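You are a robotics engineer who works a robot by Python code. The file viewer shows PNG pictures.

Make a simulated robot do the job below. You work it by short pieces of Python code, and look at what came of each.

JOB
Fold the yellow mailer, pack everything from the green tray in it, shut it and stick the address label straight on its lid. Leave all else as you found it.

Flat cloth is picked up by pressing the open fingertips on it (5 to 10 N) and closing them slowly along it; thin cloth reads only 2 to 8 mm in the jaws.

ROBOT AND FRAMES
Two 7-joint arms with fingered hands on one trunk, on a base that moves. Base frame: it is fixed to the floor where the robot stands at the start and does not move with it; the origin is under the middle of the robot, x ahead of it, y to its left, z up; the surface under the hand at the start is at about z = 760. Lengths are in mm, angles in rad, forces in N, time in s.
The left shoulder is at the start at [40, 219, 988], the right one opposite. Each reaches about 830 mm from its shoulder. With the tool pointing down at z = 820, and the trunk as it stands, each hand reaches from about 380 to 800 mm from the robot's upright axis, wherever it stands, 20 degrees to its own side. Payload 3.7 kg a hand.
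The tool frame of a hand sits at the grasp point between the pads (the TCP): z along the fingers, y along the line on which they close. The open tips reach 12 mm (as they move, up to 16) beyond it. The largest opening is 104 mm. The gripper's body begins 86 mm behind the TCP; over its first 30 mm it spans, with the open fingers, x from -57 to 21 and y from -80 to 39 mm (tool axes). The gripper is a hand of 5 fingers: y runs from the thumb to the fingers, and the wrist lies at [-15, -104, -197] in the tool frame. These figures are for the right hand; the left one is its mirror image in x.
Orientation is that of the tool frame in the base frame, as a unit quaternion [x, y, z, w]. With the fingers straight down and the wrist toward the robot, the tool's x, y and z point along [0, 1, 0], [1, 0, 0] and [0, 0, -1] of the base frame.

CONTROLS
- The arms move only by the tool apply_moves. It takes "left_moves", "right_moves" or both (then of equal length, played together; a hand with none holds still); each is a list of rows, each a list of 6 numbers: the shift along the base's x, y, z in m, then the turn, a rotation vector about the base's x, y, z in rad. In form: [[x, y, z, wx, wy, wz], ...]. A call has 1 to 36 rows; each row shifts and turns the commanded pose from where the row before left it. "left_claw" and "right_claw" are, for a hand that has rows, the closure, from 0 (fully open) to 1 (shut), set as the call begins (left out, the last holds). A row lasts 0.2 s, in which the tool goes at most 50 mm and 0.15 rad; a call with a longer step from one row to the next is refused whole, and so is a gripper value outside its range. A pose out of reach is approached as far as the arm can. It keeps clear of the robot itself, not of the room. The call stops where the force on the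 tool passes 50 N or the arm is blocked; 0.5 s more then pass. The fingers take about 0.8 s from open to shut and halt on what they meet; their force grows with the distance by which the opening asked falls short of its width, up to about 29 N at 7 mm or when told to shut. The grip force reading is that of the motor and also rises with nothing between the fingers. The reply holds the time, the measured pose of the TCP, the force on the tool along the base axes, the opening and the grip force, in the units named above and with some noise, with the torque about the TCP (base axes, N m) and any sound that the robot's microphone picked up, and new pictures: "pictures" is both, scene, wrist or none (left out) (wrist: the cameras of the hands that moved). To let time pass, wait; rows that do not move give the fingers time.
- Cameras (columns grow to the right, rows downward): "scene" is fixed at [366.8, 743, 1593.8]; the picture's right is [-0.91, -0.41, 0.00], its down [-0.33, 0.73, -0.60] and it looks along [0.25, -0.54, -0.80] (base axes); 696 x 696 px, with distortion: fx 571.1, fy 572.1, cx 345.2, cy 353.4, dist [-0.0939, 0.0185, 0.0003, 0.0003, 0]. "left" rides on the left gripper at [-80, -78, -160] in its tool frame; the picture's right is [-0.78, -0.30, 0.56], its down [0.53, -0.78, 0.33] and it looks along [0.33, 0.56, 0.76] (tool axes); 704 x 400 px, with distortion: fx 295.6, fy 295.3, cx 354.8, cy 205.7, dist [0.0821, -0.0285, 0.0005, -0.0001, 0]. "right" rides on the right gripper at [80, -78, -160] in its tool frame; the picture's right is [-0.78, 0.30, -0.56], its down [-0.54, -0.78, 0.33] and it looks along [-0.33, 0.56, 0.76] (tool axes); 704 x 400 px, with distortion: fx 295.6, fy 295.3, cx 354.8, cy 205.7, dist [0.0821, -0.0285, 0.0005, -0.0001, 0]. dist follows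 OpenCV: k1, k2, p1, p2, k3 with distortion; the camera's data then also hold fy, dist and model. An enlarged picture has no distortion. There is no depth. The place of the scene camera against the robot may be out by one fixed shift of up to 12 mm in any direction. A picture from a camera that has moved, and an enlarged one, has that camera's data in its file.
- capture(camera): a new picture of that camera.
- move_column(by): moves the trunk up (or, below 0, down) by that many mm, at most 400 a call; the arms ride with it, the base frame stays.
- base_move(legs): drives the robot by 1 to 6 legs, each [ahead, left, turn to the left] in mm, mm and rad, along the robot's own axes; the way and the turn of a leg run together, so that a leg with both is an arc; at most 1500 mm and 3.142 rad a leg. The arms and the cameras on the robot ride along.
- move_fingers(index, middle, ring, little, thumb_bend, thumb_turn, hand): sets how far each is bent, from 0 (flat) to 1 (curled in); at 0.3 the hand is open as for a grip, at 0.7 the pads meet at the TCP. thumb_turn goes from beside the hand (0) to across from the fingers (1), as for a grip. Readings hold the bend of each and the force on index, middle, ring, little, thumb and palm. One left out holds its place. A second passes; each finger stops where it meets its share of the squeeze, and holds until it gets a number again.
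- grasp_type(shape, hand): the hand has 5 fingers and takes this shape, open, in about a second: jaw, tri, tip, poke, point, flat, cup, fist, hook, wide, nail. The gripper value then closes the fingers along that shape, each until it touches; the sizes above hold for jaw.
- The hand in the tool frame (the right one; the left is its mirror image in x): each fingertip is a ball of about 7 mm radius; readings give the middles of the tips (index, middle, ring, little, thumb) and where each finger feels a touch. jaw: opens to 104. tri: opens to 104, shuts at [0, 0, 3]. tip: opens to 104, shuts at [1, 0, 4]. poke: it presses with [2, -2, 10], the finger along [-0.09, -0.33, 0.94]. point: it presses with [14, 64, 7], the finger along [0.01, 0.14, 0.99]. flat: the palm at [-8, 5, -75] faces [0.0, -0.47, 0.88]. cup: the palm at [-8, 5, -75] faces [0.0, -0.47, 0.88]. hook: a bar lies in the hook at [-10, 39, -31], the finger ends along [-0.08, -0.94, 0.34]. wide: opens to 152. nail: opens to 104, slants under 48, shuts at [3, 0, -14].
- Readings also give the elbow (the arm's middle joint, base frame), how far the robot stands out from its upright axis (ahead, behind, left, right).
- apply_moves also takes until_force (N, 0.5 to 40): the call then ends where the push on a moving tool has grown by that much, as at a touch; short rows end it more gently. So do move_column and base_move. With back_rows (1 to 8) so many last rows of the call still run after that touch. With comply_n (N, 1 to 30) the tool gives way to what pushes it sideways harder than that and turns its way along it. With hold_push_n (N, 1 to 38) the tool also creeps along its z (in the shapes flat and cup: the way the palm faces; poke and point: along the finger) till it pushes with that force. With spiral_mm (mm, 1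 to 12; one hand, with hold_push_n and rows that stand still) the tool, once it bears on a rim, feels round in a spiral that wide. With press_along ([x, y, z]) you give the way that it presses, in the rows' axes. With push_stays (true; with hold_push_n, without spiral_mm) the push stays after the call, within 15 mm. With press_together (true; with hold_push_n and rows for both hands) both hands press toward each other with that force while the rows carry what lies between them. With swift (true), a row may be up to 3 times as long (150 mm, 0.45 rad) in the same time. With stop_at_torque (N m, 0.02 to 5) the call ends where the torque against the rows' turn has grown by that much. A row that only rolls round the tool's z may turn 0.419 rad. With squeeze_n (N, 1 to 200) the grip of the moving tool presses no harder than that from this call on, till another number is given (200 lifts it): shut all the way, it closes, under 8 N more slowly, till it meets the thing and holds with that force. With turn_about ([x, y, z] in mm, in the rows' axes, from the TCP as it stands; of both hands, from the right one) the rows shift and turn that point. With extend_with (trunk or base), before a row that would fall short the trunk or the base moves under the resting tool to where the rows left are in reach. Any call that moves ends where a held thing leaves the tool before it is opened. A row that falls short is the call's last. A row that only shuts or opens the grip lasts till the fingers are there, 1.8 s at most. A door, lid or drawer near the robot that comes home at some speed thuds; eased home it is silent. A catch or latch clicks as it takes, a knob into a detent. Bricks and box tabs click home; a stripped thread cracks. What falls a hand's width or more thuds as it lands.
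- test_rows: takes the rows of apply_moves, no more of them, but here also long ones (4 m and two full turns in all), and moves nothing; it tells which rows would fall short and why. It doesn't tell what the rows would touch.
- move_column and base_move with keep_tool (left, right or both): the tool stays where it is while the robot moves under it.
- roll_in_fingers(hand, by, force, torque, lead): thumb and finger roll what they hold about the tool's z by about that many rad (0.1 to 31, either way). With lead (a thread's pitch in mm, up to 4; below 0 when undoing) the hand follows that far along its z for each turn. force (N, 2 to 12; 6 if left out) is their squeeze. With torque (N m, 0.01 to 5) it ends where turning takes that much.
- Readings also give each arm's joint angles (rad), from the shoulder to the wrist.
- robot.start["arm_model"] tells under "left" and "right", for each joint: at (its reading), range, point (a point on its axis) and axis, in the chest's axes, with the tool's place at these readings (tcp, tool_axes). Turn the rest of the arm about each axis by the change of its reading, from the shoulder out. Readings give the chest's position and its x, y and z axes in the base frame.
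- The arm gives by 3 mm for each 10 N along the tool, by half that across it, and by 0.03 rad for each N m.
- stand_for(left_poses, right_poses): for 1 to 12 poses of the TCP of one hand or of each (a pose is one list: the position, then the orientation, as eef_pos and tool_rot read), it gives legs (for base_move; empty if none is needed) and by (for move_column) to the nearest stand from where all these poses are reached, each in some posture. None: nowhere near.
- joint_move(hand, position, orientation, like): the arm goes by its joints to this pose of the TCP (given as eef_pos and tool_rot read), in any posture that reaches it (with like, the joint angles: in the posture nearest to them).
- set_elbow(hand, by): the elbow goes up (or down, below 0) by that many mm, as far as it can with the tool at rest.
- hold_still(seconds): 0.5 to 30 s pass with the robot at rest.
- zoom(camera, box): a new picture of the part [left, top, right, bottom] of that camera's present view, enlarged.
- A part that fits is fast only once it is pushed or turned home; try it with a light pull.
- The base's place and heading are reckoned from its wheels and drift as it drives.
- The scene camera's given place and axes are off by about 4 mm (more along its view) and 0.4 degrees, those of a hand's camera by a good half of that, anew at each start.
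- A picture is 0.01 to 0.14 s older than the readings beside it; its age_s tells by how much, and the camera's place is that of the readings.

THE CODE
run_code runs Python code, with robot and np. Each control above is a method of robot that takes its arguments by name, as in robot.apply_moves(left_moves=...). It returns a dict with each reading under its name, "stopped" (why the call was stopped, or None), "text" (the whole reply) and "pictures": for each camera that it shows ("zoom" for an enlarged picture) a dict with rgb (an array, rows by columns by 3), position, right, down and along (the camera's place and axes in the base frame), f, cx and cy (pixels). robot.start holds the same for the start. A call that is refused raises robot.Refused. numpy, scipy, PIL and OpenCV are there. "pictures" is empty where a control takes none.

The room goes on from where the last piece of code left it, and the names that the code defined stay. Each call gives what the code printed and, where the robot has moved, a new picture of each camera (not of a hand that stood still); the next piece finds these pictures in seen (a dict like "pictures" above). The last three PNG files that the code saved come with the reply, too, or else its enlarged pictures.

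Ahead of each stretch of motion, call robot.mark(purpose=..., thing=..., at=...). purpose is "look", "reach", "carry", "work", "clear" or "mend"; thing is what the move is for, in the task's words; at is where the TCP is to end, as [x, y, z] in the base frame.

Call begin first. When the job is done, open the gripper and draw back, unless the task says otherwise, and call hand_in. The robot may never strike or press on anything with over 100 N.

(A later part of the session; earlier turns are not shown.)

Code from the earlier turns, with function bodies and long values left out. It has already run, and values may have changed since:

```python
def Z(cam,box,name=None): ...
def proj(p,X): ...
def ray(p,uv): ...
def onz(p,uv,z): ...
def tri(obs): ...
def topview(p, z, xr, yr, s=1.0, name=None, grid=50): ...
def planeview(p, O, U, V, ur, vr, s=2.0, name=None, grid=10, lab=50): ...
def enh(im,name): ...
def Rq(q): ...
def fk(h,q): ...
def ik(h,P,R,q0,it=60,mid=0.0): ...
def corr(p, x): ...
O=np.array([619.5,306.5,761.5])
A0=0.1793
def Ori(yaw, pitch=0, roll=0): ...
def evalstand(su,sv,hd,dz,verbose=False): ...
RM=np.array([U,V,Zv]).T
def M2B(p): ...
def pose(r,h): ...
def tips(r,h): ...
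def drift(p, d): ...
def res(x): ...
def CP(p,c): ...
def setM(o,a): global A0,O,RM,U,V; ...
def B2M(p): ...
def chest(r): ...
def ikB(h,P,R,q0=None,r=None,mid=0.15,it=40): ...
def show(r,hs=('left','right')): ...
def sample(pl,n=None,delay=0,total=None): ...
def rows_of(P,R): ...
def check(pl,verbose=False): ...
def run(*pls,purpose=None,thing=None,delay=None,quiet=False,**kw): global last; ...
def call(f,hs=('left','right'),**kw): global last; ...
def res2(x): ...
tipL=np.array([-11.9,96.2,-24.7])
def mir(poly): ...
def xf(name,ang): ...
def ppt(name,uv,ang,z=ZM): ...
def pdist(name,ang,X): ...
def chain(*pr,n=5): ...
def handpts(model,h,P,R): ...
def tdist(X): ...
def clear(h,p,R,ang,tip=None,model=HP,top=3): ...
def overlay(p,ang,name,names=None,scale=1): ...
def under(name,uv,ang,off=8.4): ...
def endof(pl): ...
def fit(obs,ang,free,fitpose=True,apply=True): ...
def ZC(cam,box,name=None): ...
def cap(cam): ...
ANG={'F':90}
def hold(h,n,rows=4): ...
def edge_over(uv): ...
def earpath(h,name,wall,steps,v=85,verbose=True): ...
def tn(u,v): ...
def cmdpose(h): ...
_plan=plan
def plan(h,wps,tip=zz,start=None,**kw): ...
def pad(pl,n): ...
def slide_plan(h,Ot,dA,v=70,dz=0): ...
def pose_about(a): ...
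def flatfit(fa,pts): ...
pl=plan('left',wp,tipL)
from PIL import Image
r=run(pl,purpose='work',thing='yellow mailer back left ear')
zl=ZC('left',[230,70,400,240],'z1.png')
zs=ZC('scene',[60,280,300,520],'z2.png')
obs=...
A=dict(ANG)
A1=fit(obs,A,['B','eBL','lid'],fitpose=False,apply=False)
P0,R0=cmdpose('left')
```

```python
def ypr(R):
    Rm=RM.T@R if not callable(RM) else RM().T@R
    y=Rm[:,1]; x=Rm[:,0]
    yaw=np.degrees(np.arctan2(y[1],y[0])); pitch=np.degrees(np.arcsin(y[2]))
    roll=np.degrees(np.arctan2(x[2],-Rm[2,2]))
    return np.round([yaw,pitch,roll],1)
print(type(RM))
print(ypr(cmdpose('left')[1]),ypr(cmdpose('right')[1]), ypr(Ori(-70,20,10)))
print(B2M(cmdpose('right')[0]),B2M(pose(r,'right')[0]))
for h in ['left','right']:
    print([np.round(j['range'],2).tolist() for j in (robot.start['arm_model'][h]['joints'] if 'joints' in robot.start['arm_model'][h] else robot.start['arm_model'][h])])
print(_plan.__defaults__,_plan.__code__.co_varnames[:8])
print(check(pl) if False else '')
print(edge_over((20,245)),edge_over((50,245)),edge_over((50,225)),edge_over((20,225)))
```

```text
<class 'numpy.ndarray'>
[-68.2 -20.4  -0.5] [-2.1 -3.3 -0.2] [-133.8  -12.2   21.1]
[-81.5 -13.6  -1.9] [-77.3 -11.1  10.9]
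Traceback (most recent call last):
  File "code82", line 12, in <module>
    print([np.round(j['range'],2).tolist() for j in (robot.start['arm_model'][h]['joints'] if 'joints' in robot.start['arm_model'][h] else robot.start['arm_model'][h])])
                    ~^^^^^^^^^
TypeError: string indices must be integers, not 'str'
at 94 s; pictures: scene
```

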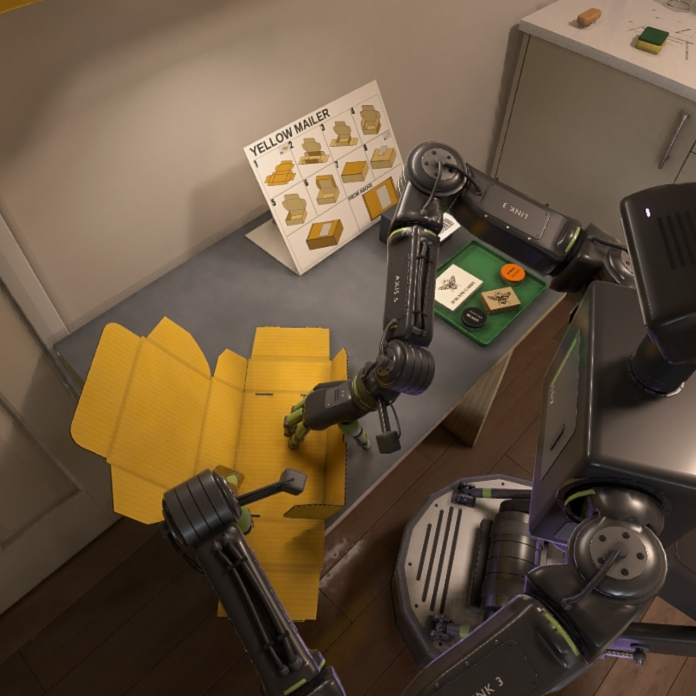

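```python
import dis
np.set_printoptions(precision=3,suppress=True,linewidth=170)
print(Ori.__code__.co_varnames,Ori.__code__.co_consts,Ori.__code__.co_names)
print(Ori(0,0,0)); print(Ori(10,0,0)); print(Ori(0,10,0)); print(Ori(0,0,10)); print(RM)
am=robot.start['arm_model']['left']; print(type(am), am.keys() if isinstance(am,dict) else len(am))
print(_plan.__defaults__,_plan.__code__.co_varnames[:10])
np.set_printoptions(precision=1,suppress=True,linewidth=170)
```

```text
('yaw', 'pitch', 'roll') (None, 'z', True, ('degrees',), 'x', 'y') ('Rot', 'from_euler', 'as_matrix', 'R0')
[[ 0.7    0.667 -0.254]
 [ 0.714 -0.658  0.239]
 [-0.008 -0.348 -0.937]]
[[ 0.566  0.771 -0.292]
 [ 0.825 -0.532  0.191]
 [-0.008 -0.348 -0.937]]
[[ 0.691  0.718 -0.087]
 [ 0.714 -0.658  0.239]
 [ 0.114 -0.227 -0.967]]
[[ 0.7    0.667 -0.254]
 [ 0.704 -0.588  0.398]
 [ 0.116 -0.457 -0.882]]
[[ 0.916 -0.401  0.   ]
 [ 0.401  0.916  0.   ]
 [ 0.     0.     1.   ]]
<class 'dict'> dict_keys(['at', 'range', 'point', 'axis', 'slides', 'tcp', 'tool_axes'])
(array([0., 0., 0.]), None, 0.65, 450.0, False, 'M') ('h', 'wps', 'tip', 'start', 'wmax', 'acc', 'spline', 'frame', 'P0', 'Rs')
at 94 s; pictures: none, as the robot has not moved
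```

```python
R0=np.array([[0,1,0],[1,0,0],[0,0,-1.]])
import types,builtins
def gl(code):
    s=set(i.argval for i in dis.get_instructions(code) if i.opname=='LOAD_GLOBAL')
    for c in code.co_consts:
        if isinstance(c,types.CodeType): s|=gl(c)
    return s
used={}
for n,f in list(globals().items()):
    if isinstance(f,types.FunctionType) and f.__globals__ is globals():
        for g in gl(f.__code__):
            if not hasattr(builtins,g) and not isinstance(globals().get(g),(types.FunctionType,types.ModuleType)):
                used.setdefault(g,[]).append(n)
for g,v in used.items(): print(g,type(globals().get(g)).__name__,v[:8])
def ypr(Rb):
    Rm=RM.T@Rb
    from scipy.optimize import least_squares as ls
    s=ls(lambda a:(Ori(*a)-Rm).ravel(),[np.degrees(np.arctan2(Rm[1,1],Rm[0,1])),np.degrees(np.arcsin(Rm[2,1])),0])
    return np.round(s.x,1)
print(ypr(cmdpose('left')[1]),ypr(cmdpose('right')[1]),ypr(RM@Ori(-70,20,10)))
print(Ori(0,20,0),Ori(0,0,20),Ori(0,20,20))
print(np.round(am['range'],2).tolist(),np.round(robot.start['arm_model']['right']['range'],2).tolist())
print(edge_over((20,245)),edge_over((50,245)),edge_over((50,225)),edge_over((20,225)))
```

```text
robot Robot ['Z', 'check', 'run', 'call', 'cap', 'hold', 'cmdpose']
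Rot type ['Rq', 'fk', 'ik', 'corr', 'Ori', 'evalstand', 'drift', 'xf']
AM dict ['fk', 'ik', 'evalstand', 'check']
obs_known list ['res', 'res0']
known1 list ['res', 'res0']
feat list ['res', 'res0']
feat1 list ['res', 'res0']
CAL dict ['CP']
DR ndarray ['CP']
R0 ndarray ['Ori']
seqL list ['evalstand']
seqR list ['evalstand']
O ndarray ['M2B', 'B2M', 'overlay', 'fit', 'slide_plan']
RM ndarray ['M2B', 'B2M', 'show', 'clear', 'overlay', 'fit', '_plan', 'ypr']
U ndarray ['setM']
V ndarray ['setM']
Zv ndarray ['setM', 'slide_plan']
last dict ['ikB', 'check', 'run', 'call', 'hold', 'cmdpose', '_plan']
Slerp type ['sample', '_plan']
LOG list ['run', 'call']
feat2 list ['res2']
ZM float ['xf', 'pdist', 'under']
PAN dict ['xf', 'pdist', 'clear', 'overlay']
TN ndarray ['tdist', 'edge_over']
TE ndarray ['tdist', 'edge_over']
TC ndarray ['tdist', 'edge_over']
tipL ndarray ['clear']
tipR ndarray ['clear']
A0 float64 ['fit']
ANG dict ['earpath', 'flatfit']
dl float64 ['tn']
CubicSpline type ['_plan']
pm ndarray ['pose_about']
piv ndarray ['pose_about']
[-68.1 -20.4  -0.5] [-2.1 -3.3 -0.2] [-70.  20.  10.]
[[ 0.   0.9  0.3]
 [ 1.   0.   0. ]
 [ 0.   0.3 -0.9]] [[ 0.   1.   0. ]
 [ 0.9  0.   0.3]
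 [ 0.3  0.  -0.9]] [[ 0.   0.9  0.3]
 [ 0.9 -0.1  0.3]
 [ 0.3  0.3 -0.9]]
[[-1.15, 2.97], [-0.4, 2.57], [-2.57, 2.57], [0.03, 2.51], [-2.86, 2.86], [-2.01, 2.01], [-3.0, 3.0]] [[-1.15, 2.97], [-0.4, 2.57], [-2.57, 2.57], [0.03, 2.51], [-2.86, 2.86], [-2.01, 2.01], [-3.0, 3.0]]
(9.5, 32.8) (-12.3, 53.4) (-26.0, 38.9) (-4.2, 18.3)
at 94 s; pictures: scene
```

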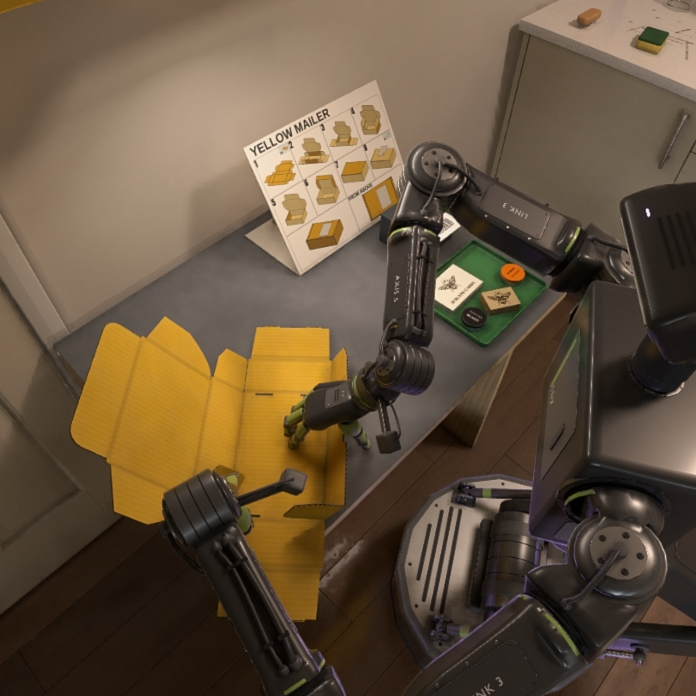

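```python
Aex=dict(ANG); Aex.update(B=50,eBL=80,lid=11)
wp=[((58,84.4,44.9),Ori(-69,-20),70),((50.2,96,48.1),Ori(-70,-18),70),((46.7,110,48.3),Ori(-72,-15),70),((46,126,47.5),Ori(-73,-12),80),
    ((43,160,46),Ori(-75,-2),140),((39,225,36),Ori(-79,15),160),((36,266,14),Ori(-82,28),120),((35,270,-8),Ori(-84,34),80),((35,258,-16),Ori(-85,37),70),((35,236,-15),Ori(-85,38),60)]
pl=plan('left',wp,tip=tipL,spline=True)
print(pl['n']); print(check(pl))
Ps,Rs_=sample(pl)[:2]
def asM(R_): return R_ if isinstance(R_,np.ndarray) else R_.as_matrix()
for p_,R_ in zip(Ps,Rs_):
    R_=asM(R_); t=B2M(p_+R_@tipL)
    print(np.round(t),ypr(R_),clear('left',t,RM.T@R_,Aex))
```

```text
15
left rows 15 margin 0.18 err 0.0 elbow z 836
every row is in reach
left fingertips at the last pose, as now bent (base frame): [[567.0, 623.0, 754.0], [546.0, 725.0, 710.0], [556.0, 737.0, 712.0], [566.0, 745.0, 717.0], [544.0, 669.0, 709.0]]
None
[64.3 76.  41.2]  | index: eBL 12 B 27 base 34 | rest: eBL -2 dL 36 eFL 49
[64. 76. 41.] [-68.1 -20.4  -0.5] None
[57.4 85.2 45.2]  | index: eBL 7 B 35 base 38 | rest: eBL 10 dL 44 eFL 49
[57. 85. 45.] [-69.1 -19.9  -0. ] None
[50.2 96.  48.1]  | index: eBL 2 base 41 B 42 | rest: eBL 23 eFL 49 dL 53
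[50. 96. 48.] [-70. -18.  -0.] None
[ 46.8 108.9  48.3]  | index: eBL -7 base 41 oL 42 | rest: eBL 36 eFL 56 dL 57
[ 47. 109.  48.] [-71.8 -15.2  -0. ] None
[ 46.1 123.9  47.6]  | index: eBL -6 oL 41 base 41 | rest: eBL 51 iL 54 bL 54
[ 46. 124.  48.] [-72.9 -12.4  -0. ] None
[ 44.6 144.5  46.8]  | index: eBL 14 oL 40 table 42 | rest: iL 45 table 49 bL 49
[ 45. 144.  47.] [-74.1  -6.6  -0. ] None
[ 42.2 168.9  45.3]  | index: eBL 38 oL 38 bL 41 | rest: iL 33 table 45 bL 53
[ 42. 169.  45.] [-75.5   0.3  -0.1] None
[ 40.5 195.3  41.9]  | index: iL 35 bL 35 oL 36 | rest: iL 24 table 51 bL 67
[ 41. 195.  42.] [-77.2   7.3  -0.1] None
[ 39.2 221.7  36.7]  | index: iL 30 bL 41 table 42 | rest: iL 26 table 66 bL 86
[ 39. 222.  37.] [-78.8  14.2  -0. ] None
[ 37.8 243.9  30.6]  | index: iL 24 table 48 bL 54 | rest: iL 39 table 83 bL 105
[ 38. 244.  31.] [-80.2  20.3  -0.1] None
[ 36.3 262.6  18.4]  | index: iL 12 table 54 bL 67 | rest: iL 55 table 99 bL 121
[ 36. 263.  18.] [-81.7  26.6  -0. ] None
[ 35.5 270.5   4.6]  | index: iL 7 table 57 bL 72 | rest: iL 66 table 105 bL 129
[ 35. 271.   5.] [-82.8  30.5  -0. ] None
[ 35.  268.9  -9.7]  | index: iL 7 table 55 bL 71 | rest: iL 71 table 101 bL 130
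[ 35. 269. -10.] [-84.1  34.4  -0. ] None
[ 35.  257.5 -16.1]  | index: iL 7 table 46 bL 61 | rest: iL 66 table 89 bL 122
[ 35. 258. -16.] [-85.  37.   0.] None
[ 35.  246.1 -16.7]  | index: iL 7 table 37 bL 50 | rest: iL 59 table 77 bL 111
[ 35. 246. -17.] [-85.   37.5   0. ] None
[ 35. 236. -15.]  | index: iL 5 table 30 bL 40 | rest: iL 52 table 67 bL 102
[ 35. 236. -15.] [-85.  38.   0.] None
at 94 s; pictures: scene
```

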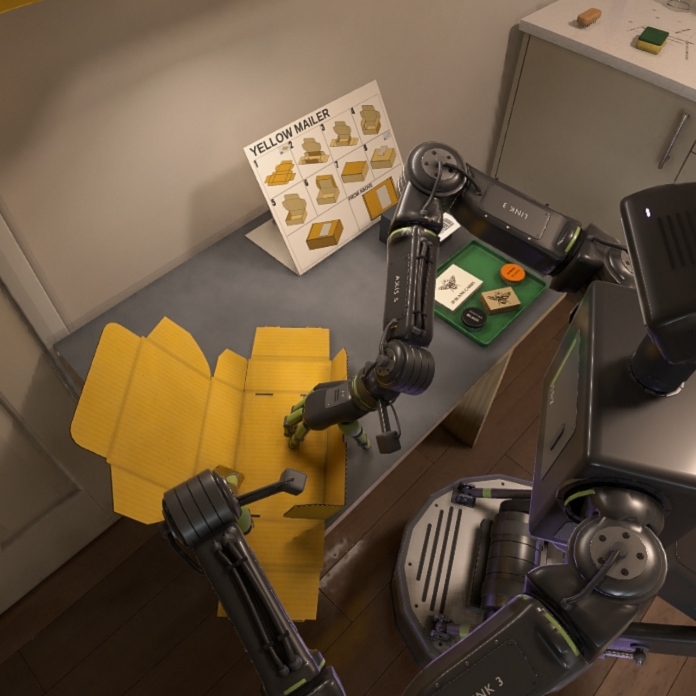

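```python
wp=[((58,84.4,44.9),Ori(-69,-20),70),((50.2,96,48.1),Ori(-70,-18),70),((46.7,110,48.3),Ori(-72,-15),70),((46,126,47.5),Ori(-73,-12),80),
    ((43,160,46),Ori(-75,-2),140),((39,228,37),Ori(-79,15),160),((36,271,14),Ori(-82,28),120),((35,276,-10),Ori(-84,34),80),((35,261,-20),Ori(-85,37),70),((35,236,-16),Ori(-85,38),60)]
pl=plan('left',wp,tip=tipL,spline=True)
tm=np.array([-11,58.7,3.7])
pc,Rc=cmdpose('right'); tc_=B2M(pc+Rc@tm); print(tc_)
pr=plan('right',[(tc_+[3,0,2.5],Ori(-2,-30),30)],tip=tm,wmax=0.35)
print(pr['n'],pl['n']); check(pr); check(pl)
r=run(pl,pr,purpose='reach',thing='yellow mailer left side wing',delay={'right':5})
z=ZC('scene',[80,270,440,630],'z0.png')
```

```text
[-23.6 -26.8  -8.9]
7 16
right rows 7 margin 0.52 err 0.0 elbow z 1033
every row is in reach
right fingertips at the last pose, as now bent (base frame): [[622.0, 379.0, 757.0], [629.0, 363.0, 755.0], [638.0, 348.0, 758.0], [650.0, 336.0, 776.0], [530.0, 336.0, 817.0]]
left rows 16 margin 0.18 err 0.0 elbow z 829
every row is in reach
left fingertips at the last pose, as now bent (base frame): [[567.0, 623.0, 753.0], [545.0, 725.0, 709.0], [556.0, 737.0, 711.0], [565.0, 745.0, 715.0], [544.0, 669.0, 708.0]]
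t 98.5 stopped None
left tcpM [ 39.5 296.5 -96. ] F(M) [0.2 0.1 0.5] w 50.2 ff [0.1, 0.0, 0.0, 0.0, 0.0, 0.1] q [0.471, 1.108, -0.672, 1.052, 2.635, -1.365, -1.854] idxM [ 32.8 235.1 -18.1]
right tcpM [-64.  -12.   38.3] F(M) [ 2.8  1.5 24.7] w 101.7 ff [0.1, 23.9, 0.0, 0.0, 0.1, 0.1] q [1.833, 0.145, -1.782, 1.553, 1.682, -1.332, 1.166] idxM [-14.1  -7.1   9.2]
>> left joints allow a turn about the tool's z of: [1.396, -1.222]
>> right joints allow a turn about the tool's z of: [1.396, -2.094]
at 98 s; pictures: scene, right, left, z0.png
```

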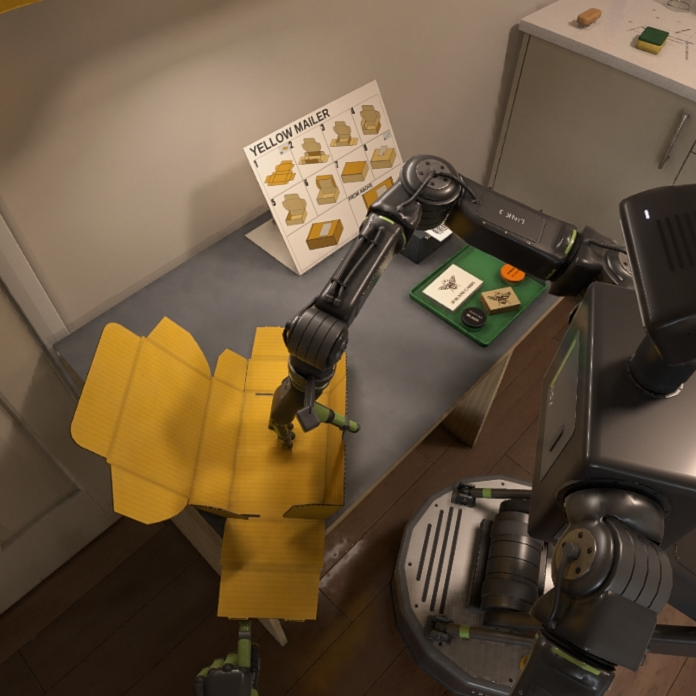

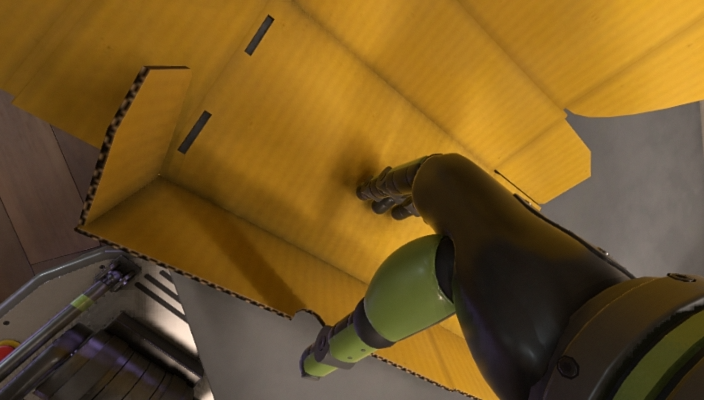

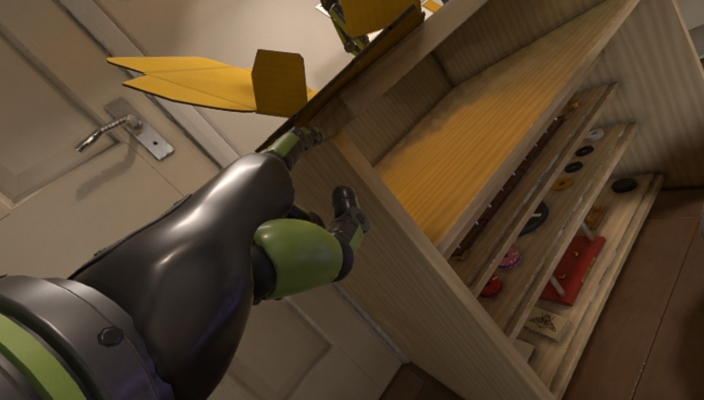

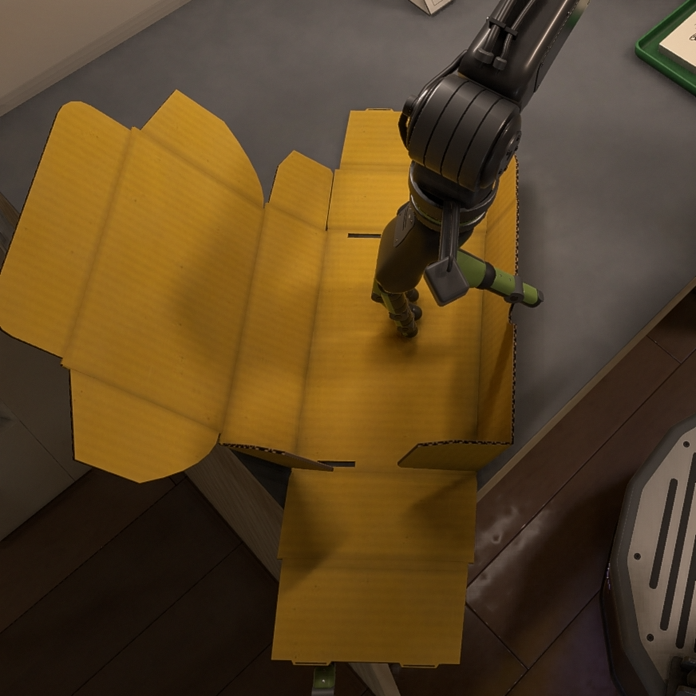

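```python
robot.mark(purpose='work',thing='yellow mailer front wall',at=[float(x) for x in np.round(pose(r,'right')[0])])
r=call('move_fingers',hs=('right',),hand='right',thumb_bend=0.6)
print([np.round(B2M(t),1) for t in tips(r,'right')], r['right_bend'], r['right_touch'])
zs=ZC('scene',[80,270,440,630],'z0.png')
zr=cap('right'); Image.fromarray(zr['rgb']).save('zr.png')
```

```text
t 99.8 stopped None
right tcpM [-66.4 -11.7  38.7] F(M) [-4.3  0.4 25.6] w 55.2 ff [0.1, 29.3, 0.0, 0.0, 7.8, 0.0] q [1.838, 0.147, -1.784, 1.573, 1.67, -1.326, 1.18] idxM [-16.2  -6.6  10.3]
[array([-16.2,  -6.6,  10.3]), array([-12. , -24.3,   8.7]), array([-13.4, -41.5,  11.2]), array([ -8.3, -56.9,  29.5]), array([-76.6,  -4.5,  44. ])] [0.31, 0.29, 0.3, 0.3, 0.61, 0.97] [None, [-9.0, 64.3, 9.9], None, None, [7.4, -6.3, -3.2]]
at 100 s; pictures: scene, right, z0.png, zr.png
```

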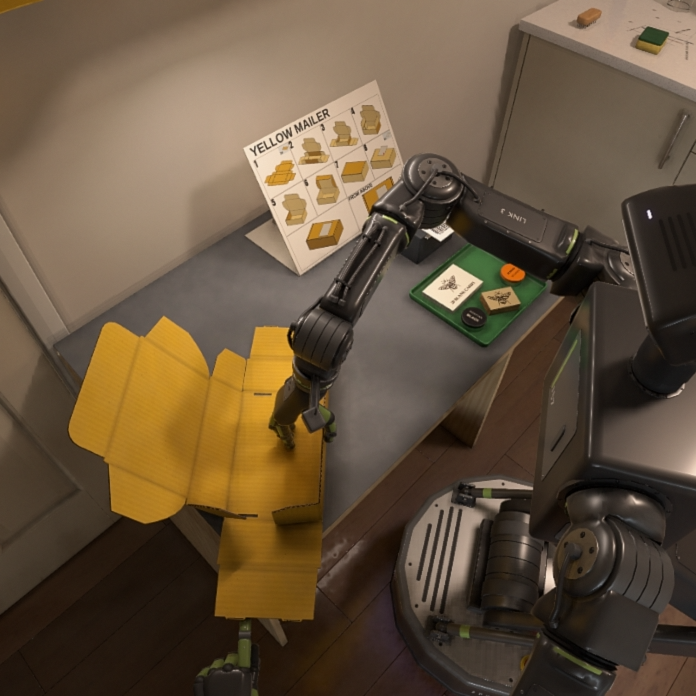

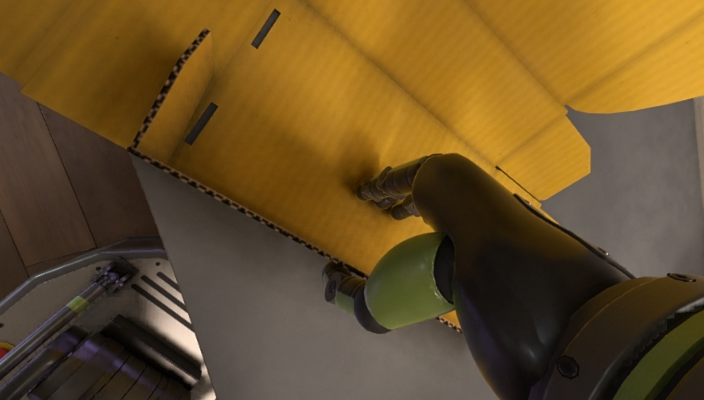

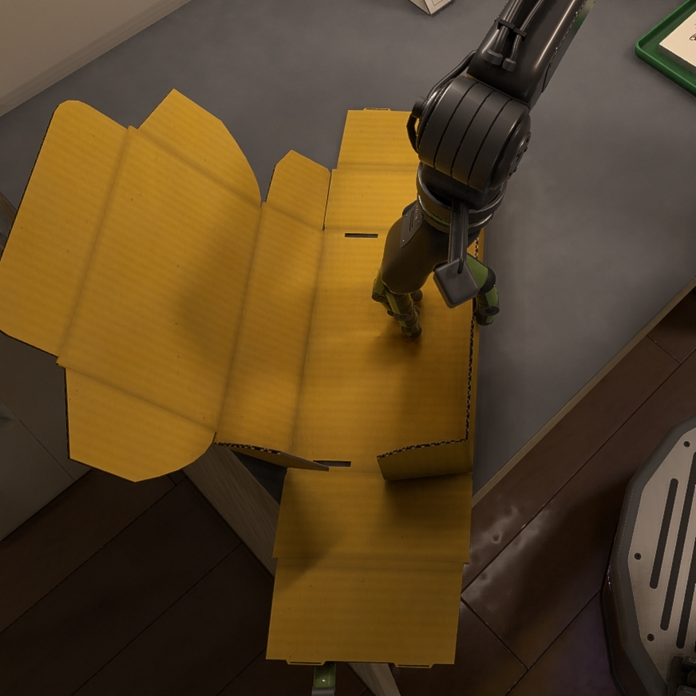

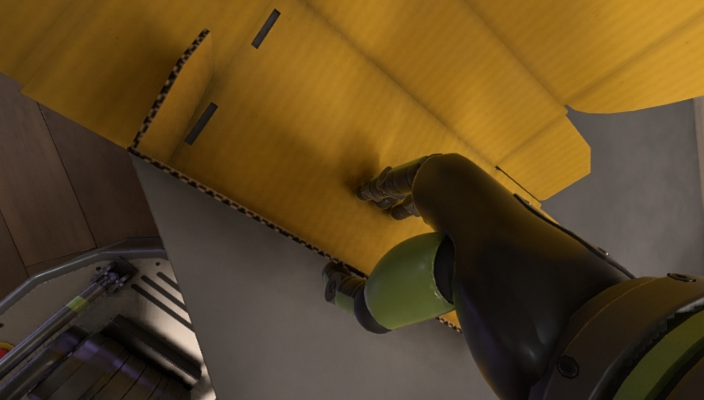

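```python
za=ZC('scene',[190,430,340,580],'za.png')
zb=ZC('scene',[190,310,340,460],'zb.png')
A_=dict(ANG);A_.update(F=92,eFL=80,B=42,eBL=78)
overlay(za,A_,'oa.png')
```

```text
at 100 s; pictures: za.png, zb.png, oa.png
```

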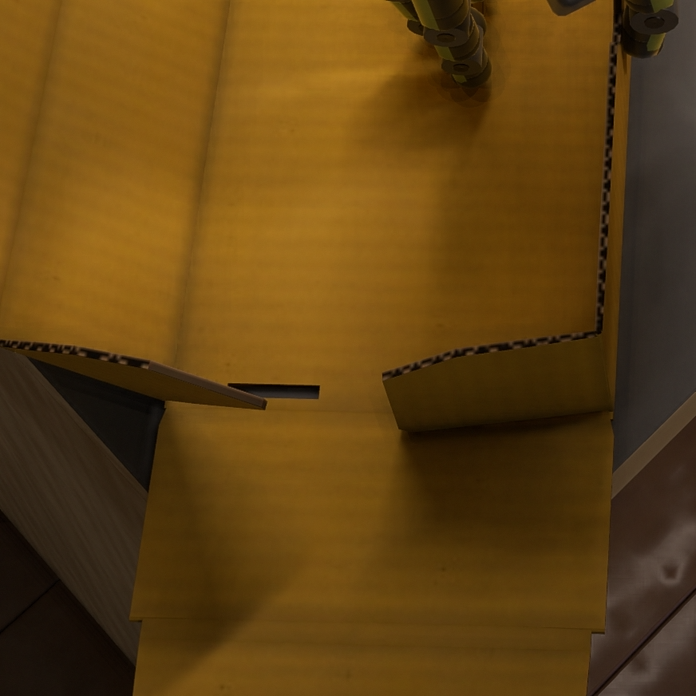

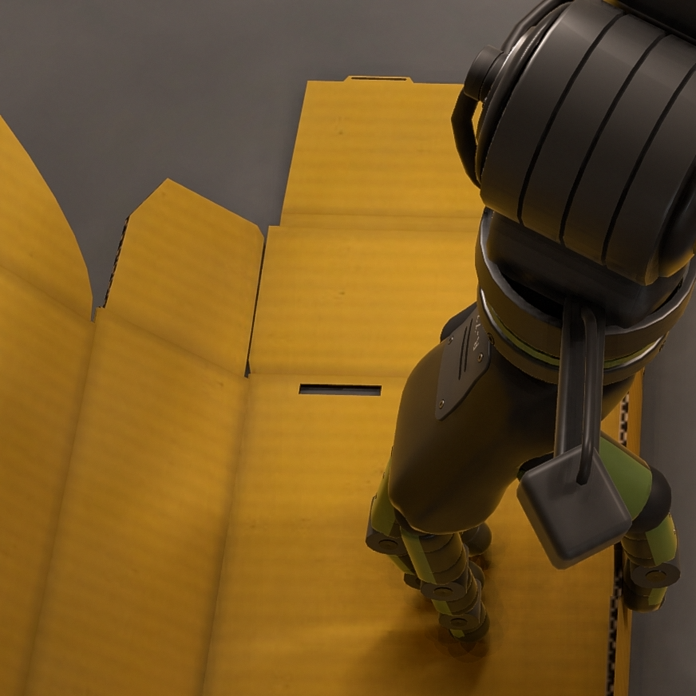

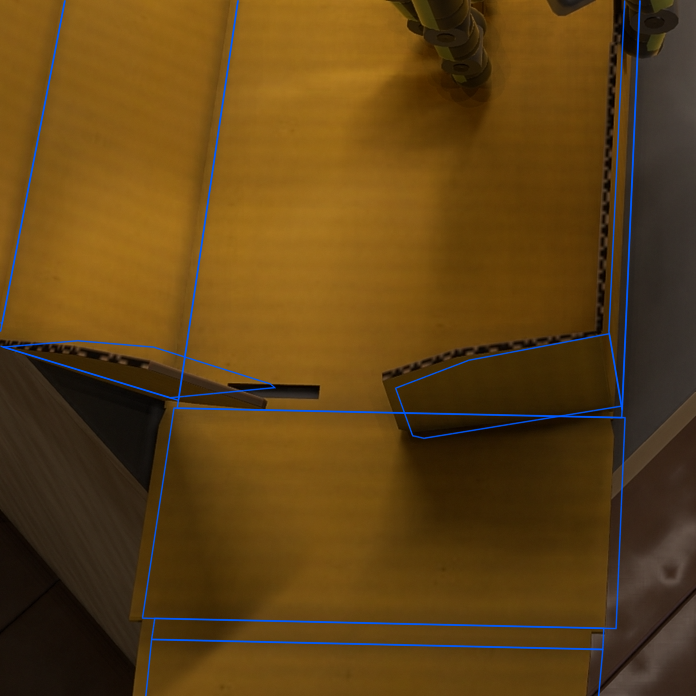

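```python
obs=[(za,'oL',(75.4,183.5),0,(131,620)),(za,'oL',(-75.4,183.5),0,(604,631)),(za,'oL',(-75.4,115.1),0,(612,418)),
(zb,'oR',(75.4,-183.5),0,(269,226)),(zb,'iR',(68.5,-255.9),0,(307,81)),(zb,'base',(39.1,-108.75),0,(340,389.5)),
(za,'eFL',(-124.2,181.8),-1.3,(385,376)),(za,'eFL',(-140.3,112.4),-1.3,(600,333)),(za,'eFL',(-81.5,181.8),-2.6,(401,429)),
(za,'eBL',(124.2,181.8),-1.3,(150,363)),(za,'eBL',(81.5,181.8),-1.3,(265,401)),(zb,'eBR',(124.2,-181.8),0,(168,179))]
A_=dict(ANG);A_.update(F=92,eFL=82,B=42,eBL=74)
fit(obs,A_,['F','eFL','B','eBL'],fitpose=True,apply=True)
print(ANG,A_,O,np.degrees(A0))
```

```text
shift(M) [3.3 0.  0. ] turn deg -0.14 {'F': 91.3, 'eFL': 82.7, 'B': 44.8, 'eBL': 74.0} res mm [-0.4 -1.4 -0.1 -1.2  0.6 -0.6 -0.1  1.2  0.2  2.6 -0.1  0.5 -0.   0.2  0.   0.2 -0.  -0.2  0.1 -0.1 -0.5 -0.   0.5 -0.5]
{'F': 63.52312317849713, 'eFL': 82.69175624368512, 'B': 42.3, 'lid': 12.1, 'eBL': 140.0, 'dL': 3.2020382112770704} {'F': 91.304267475271, 'eFL': 82.72674847574051, 'B': 44.75090913142389, 'lid': 12.1, 'eBL': 74.02126579160709, 'dL': 3.2020382112770704} [639.8 396.7 762.6] 23.475298289729466
at 100 s; pictures: none, as the robot has not moved
```

```python
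ANG.update(A_)
wp=[]
for a,b,pt in [(0,0,38),(10,4,38),(25,5,37),(40,5,35),(55,5,32),(70,5,28),(85,5,24),(90,15,20),(90,35,14)]:
    An=dict(ANG,oL=a,bL=b)
    t=under('iL',(34,235),An); print(a,b,np.round(t),end=' '); clear('left',t,Ori(-85,pt),An)
    wp.append((t,Ori(-85,pt),50 if a<20 else (90 if a<80 else 55)))
pl=plan('left',wp,tip=tipL,spline=True); print(pl['n']); check(pl)
```

```text
0 0 [ 34. 235. -10.] [ 34.  235.   -9.7]  | index: iL -1 table 31 bL 37 | rest: iL 47 table 67 bL 98
10 4 [ 34. 234.  15.] [ 34.  234.5  14.9]  | index: iL 0 table 34 bL 37 | rest: iL 53 table 67 bL 94
25 5 [ 34. 226.  46.] [ 34.  225.9  46.1]  | index: iL 0 bL 37 oL 44 | rest: iL 59 table 60 bL 89
40 5 [ 34. 210.  73.] [ 34.  209.9  73.1]  | index: iL 0 bL 37 oL 44 | rest: table 58 iL 63 bL 82
55 5 [ 34. 187.  95.] [ 34.  187.4  95.1]  | index: iL 0 bL 37 oL 44 | rest: table 60 iL 64 bL 76
70 5 [ 34. 160. 111.] [ 34.  159.9 110.5]  | index: iL 0 bL 37 eBL 42 | rest: iL 62 table 67 bL 69
85 5 [ 34. 129. 118.] [ 34.  129.5 118.3]  | index: iL 0 bL 37 eBL 39 | rest: iL 58 eBL 59 bL 61
90 15 [ 34. 110. 119.] [ 34.  109.9 119. ]  | index: iL 0 bL 37 eBL 43 | rest: eBL 47 iL 52 bL 53
90 35 [ 34.  92. 114.] [ 34.   92.4 114.1]  | index: iL 0 bL 37 oL 44 | rest: eBL 39 bL 42 iL 42
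17
left rows 17 margin 0.31 err 0.0 elbow z 834
every row is in reach
left fingertips at the last pose, as now bent (base frame): [[634.0, 495.0, 876.0], [602.0, 601.0, 883.0], [613.0, 611.0, 887.0], [624.0, 617.0, 892.0], [599.0, 548.0, 862.0]]
at 100 s; pictures: scene
```

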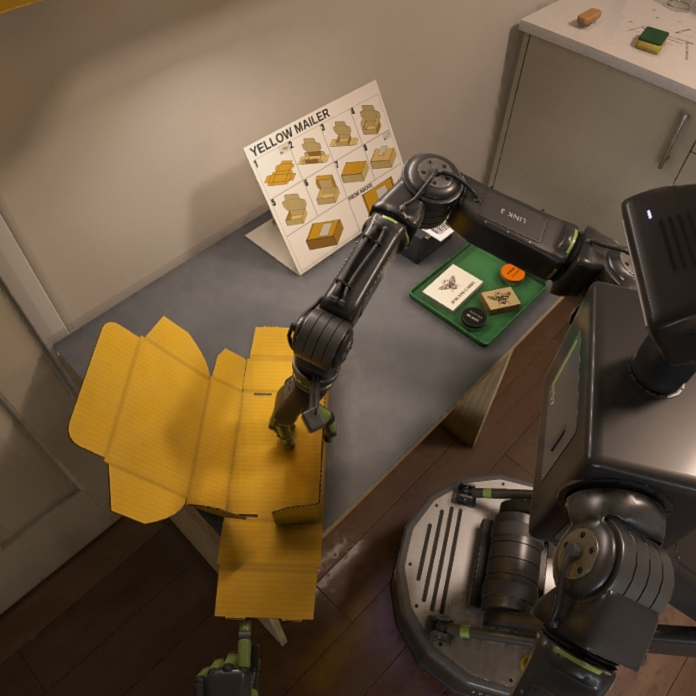

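```python
r=run(pl,purpose='work',thing='yellow mailer left side wing')
show(r,('right',))
za=ZC('scene',[170,400,370,600],'za.png')
```

```text
t 100.7 stopped stopped in row 3 (right hand): the held thing left the tool; the commanded pose is now the measured one
left tcpM [ 41.2 296.5 -89.4] F(M) [-0.1  0.2  0. ] w 50.2 ff [0.0, 0.1, 0.1, 0.0, 0.0, 0.0] q [0.487, 1.11, -0.668, 1.056, 2.625, -1.363, -1.838] idxM [ 34.1 234.8 -11.8]
>> left joints allow a turn about the tool's z of: [1.396, -1.222]
>> stopped in row 3 (right hand): the held thing left the tool; the commanded pose is now the measured one
t 100.7 stopped stopped in row 3 (right hand): the held thing left the tool; the commanded pose is now the measured one
right tcpM [-64.6 -13.   39.5] F(M) [-1.4  0.2  6.6] w 61.9 ff [0.0, 6.8, 0.1, 0.0, 1.2, 0.1] q [1.843, 0.147, -1.784, 1.571, 1.667, -1.323, 1.182] idxM [-14.1  -8.   11.6]
>> left joints allow a turn about the tool's z of: [1.396, -1.222]
>> stopped in row 3 (right hand): the held thing left the tool; the commanded pose is now the measured one
at 101 s; pictures: scene, right, left, za.png
```

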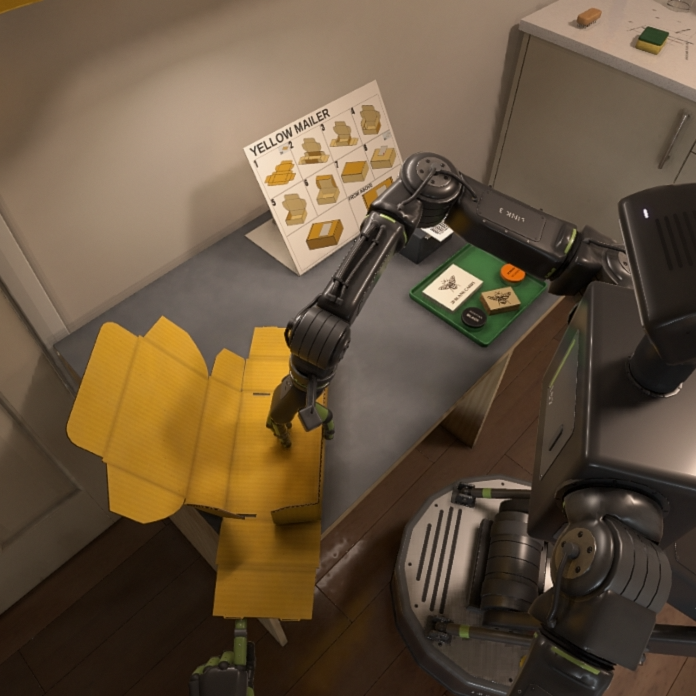

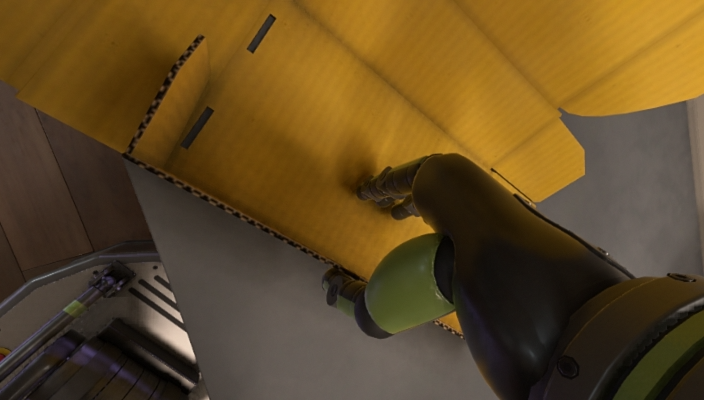

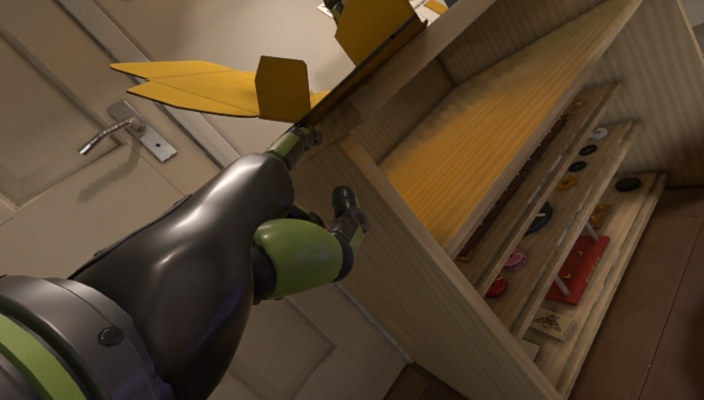

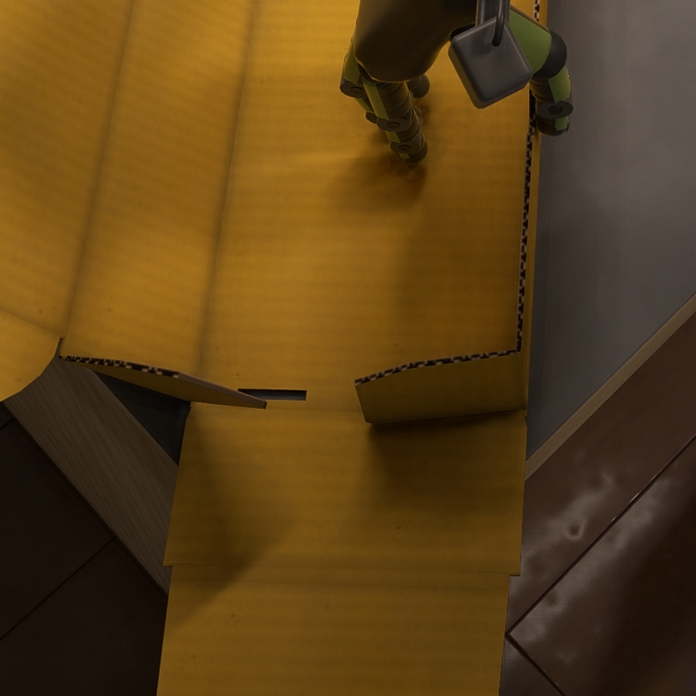

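```python
robot.mark(purpose='work',thing='yellow mailer base',at=[float(x) for x in np.round(pose(r,'right')[0])])
r=call('apply_moves',hs=('right',),right_moves=[[0]*6]*3,hold_push_n=20,press_along=[0,0,-1],push_stays=True)
print([np.round(B2M(t),1) for t in tips(r,'right')], r['right_bend'], r['right_touch'])
za=ZC('scene',[190,430,340,580],'za.png')
zb=ZC('scene',[190,310,340,460],'zb.png')
```

```text
t 102.1 stopped stopped in row 3 (right hand): the held thing left the tool; the commanded pose is now the measured one
right tcpM [-61.2 -12.9  39. ] F(M) [-1. -0.  4.] w 58.1 ff [0.0, 3.6, 0.0, 0.1, 1.5, 0.1] q [1.845, 0.148, -1.785, 1.581, 1.641, -1.312, 1.199] idxM [-10.   -8.1  12.2]
>> right joints allow a turn about the tool's z of: [1.396, -2.269]
>> stopped in row 3 (right hand): the held thing left the tool; the commanded pose is now the measured one
[array([-10. ,  -8.1,  12.2]), array([ -2.9, -27.9,   8.5]), array([ -7.4, -42.9,  13.2]), array([ -3. , -58.3,  31.7]), array([-75.4,  -7.2,  43.6])] [0.31, 0.26, 0.3, 0.3, 0.62, 0.98] [None, [-8.1, 71.8, 10.0], None, None, [6.1, -8.9, -2.9]]
at 102 s; pictures: scene, right, za.png, zb.png
```

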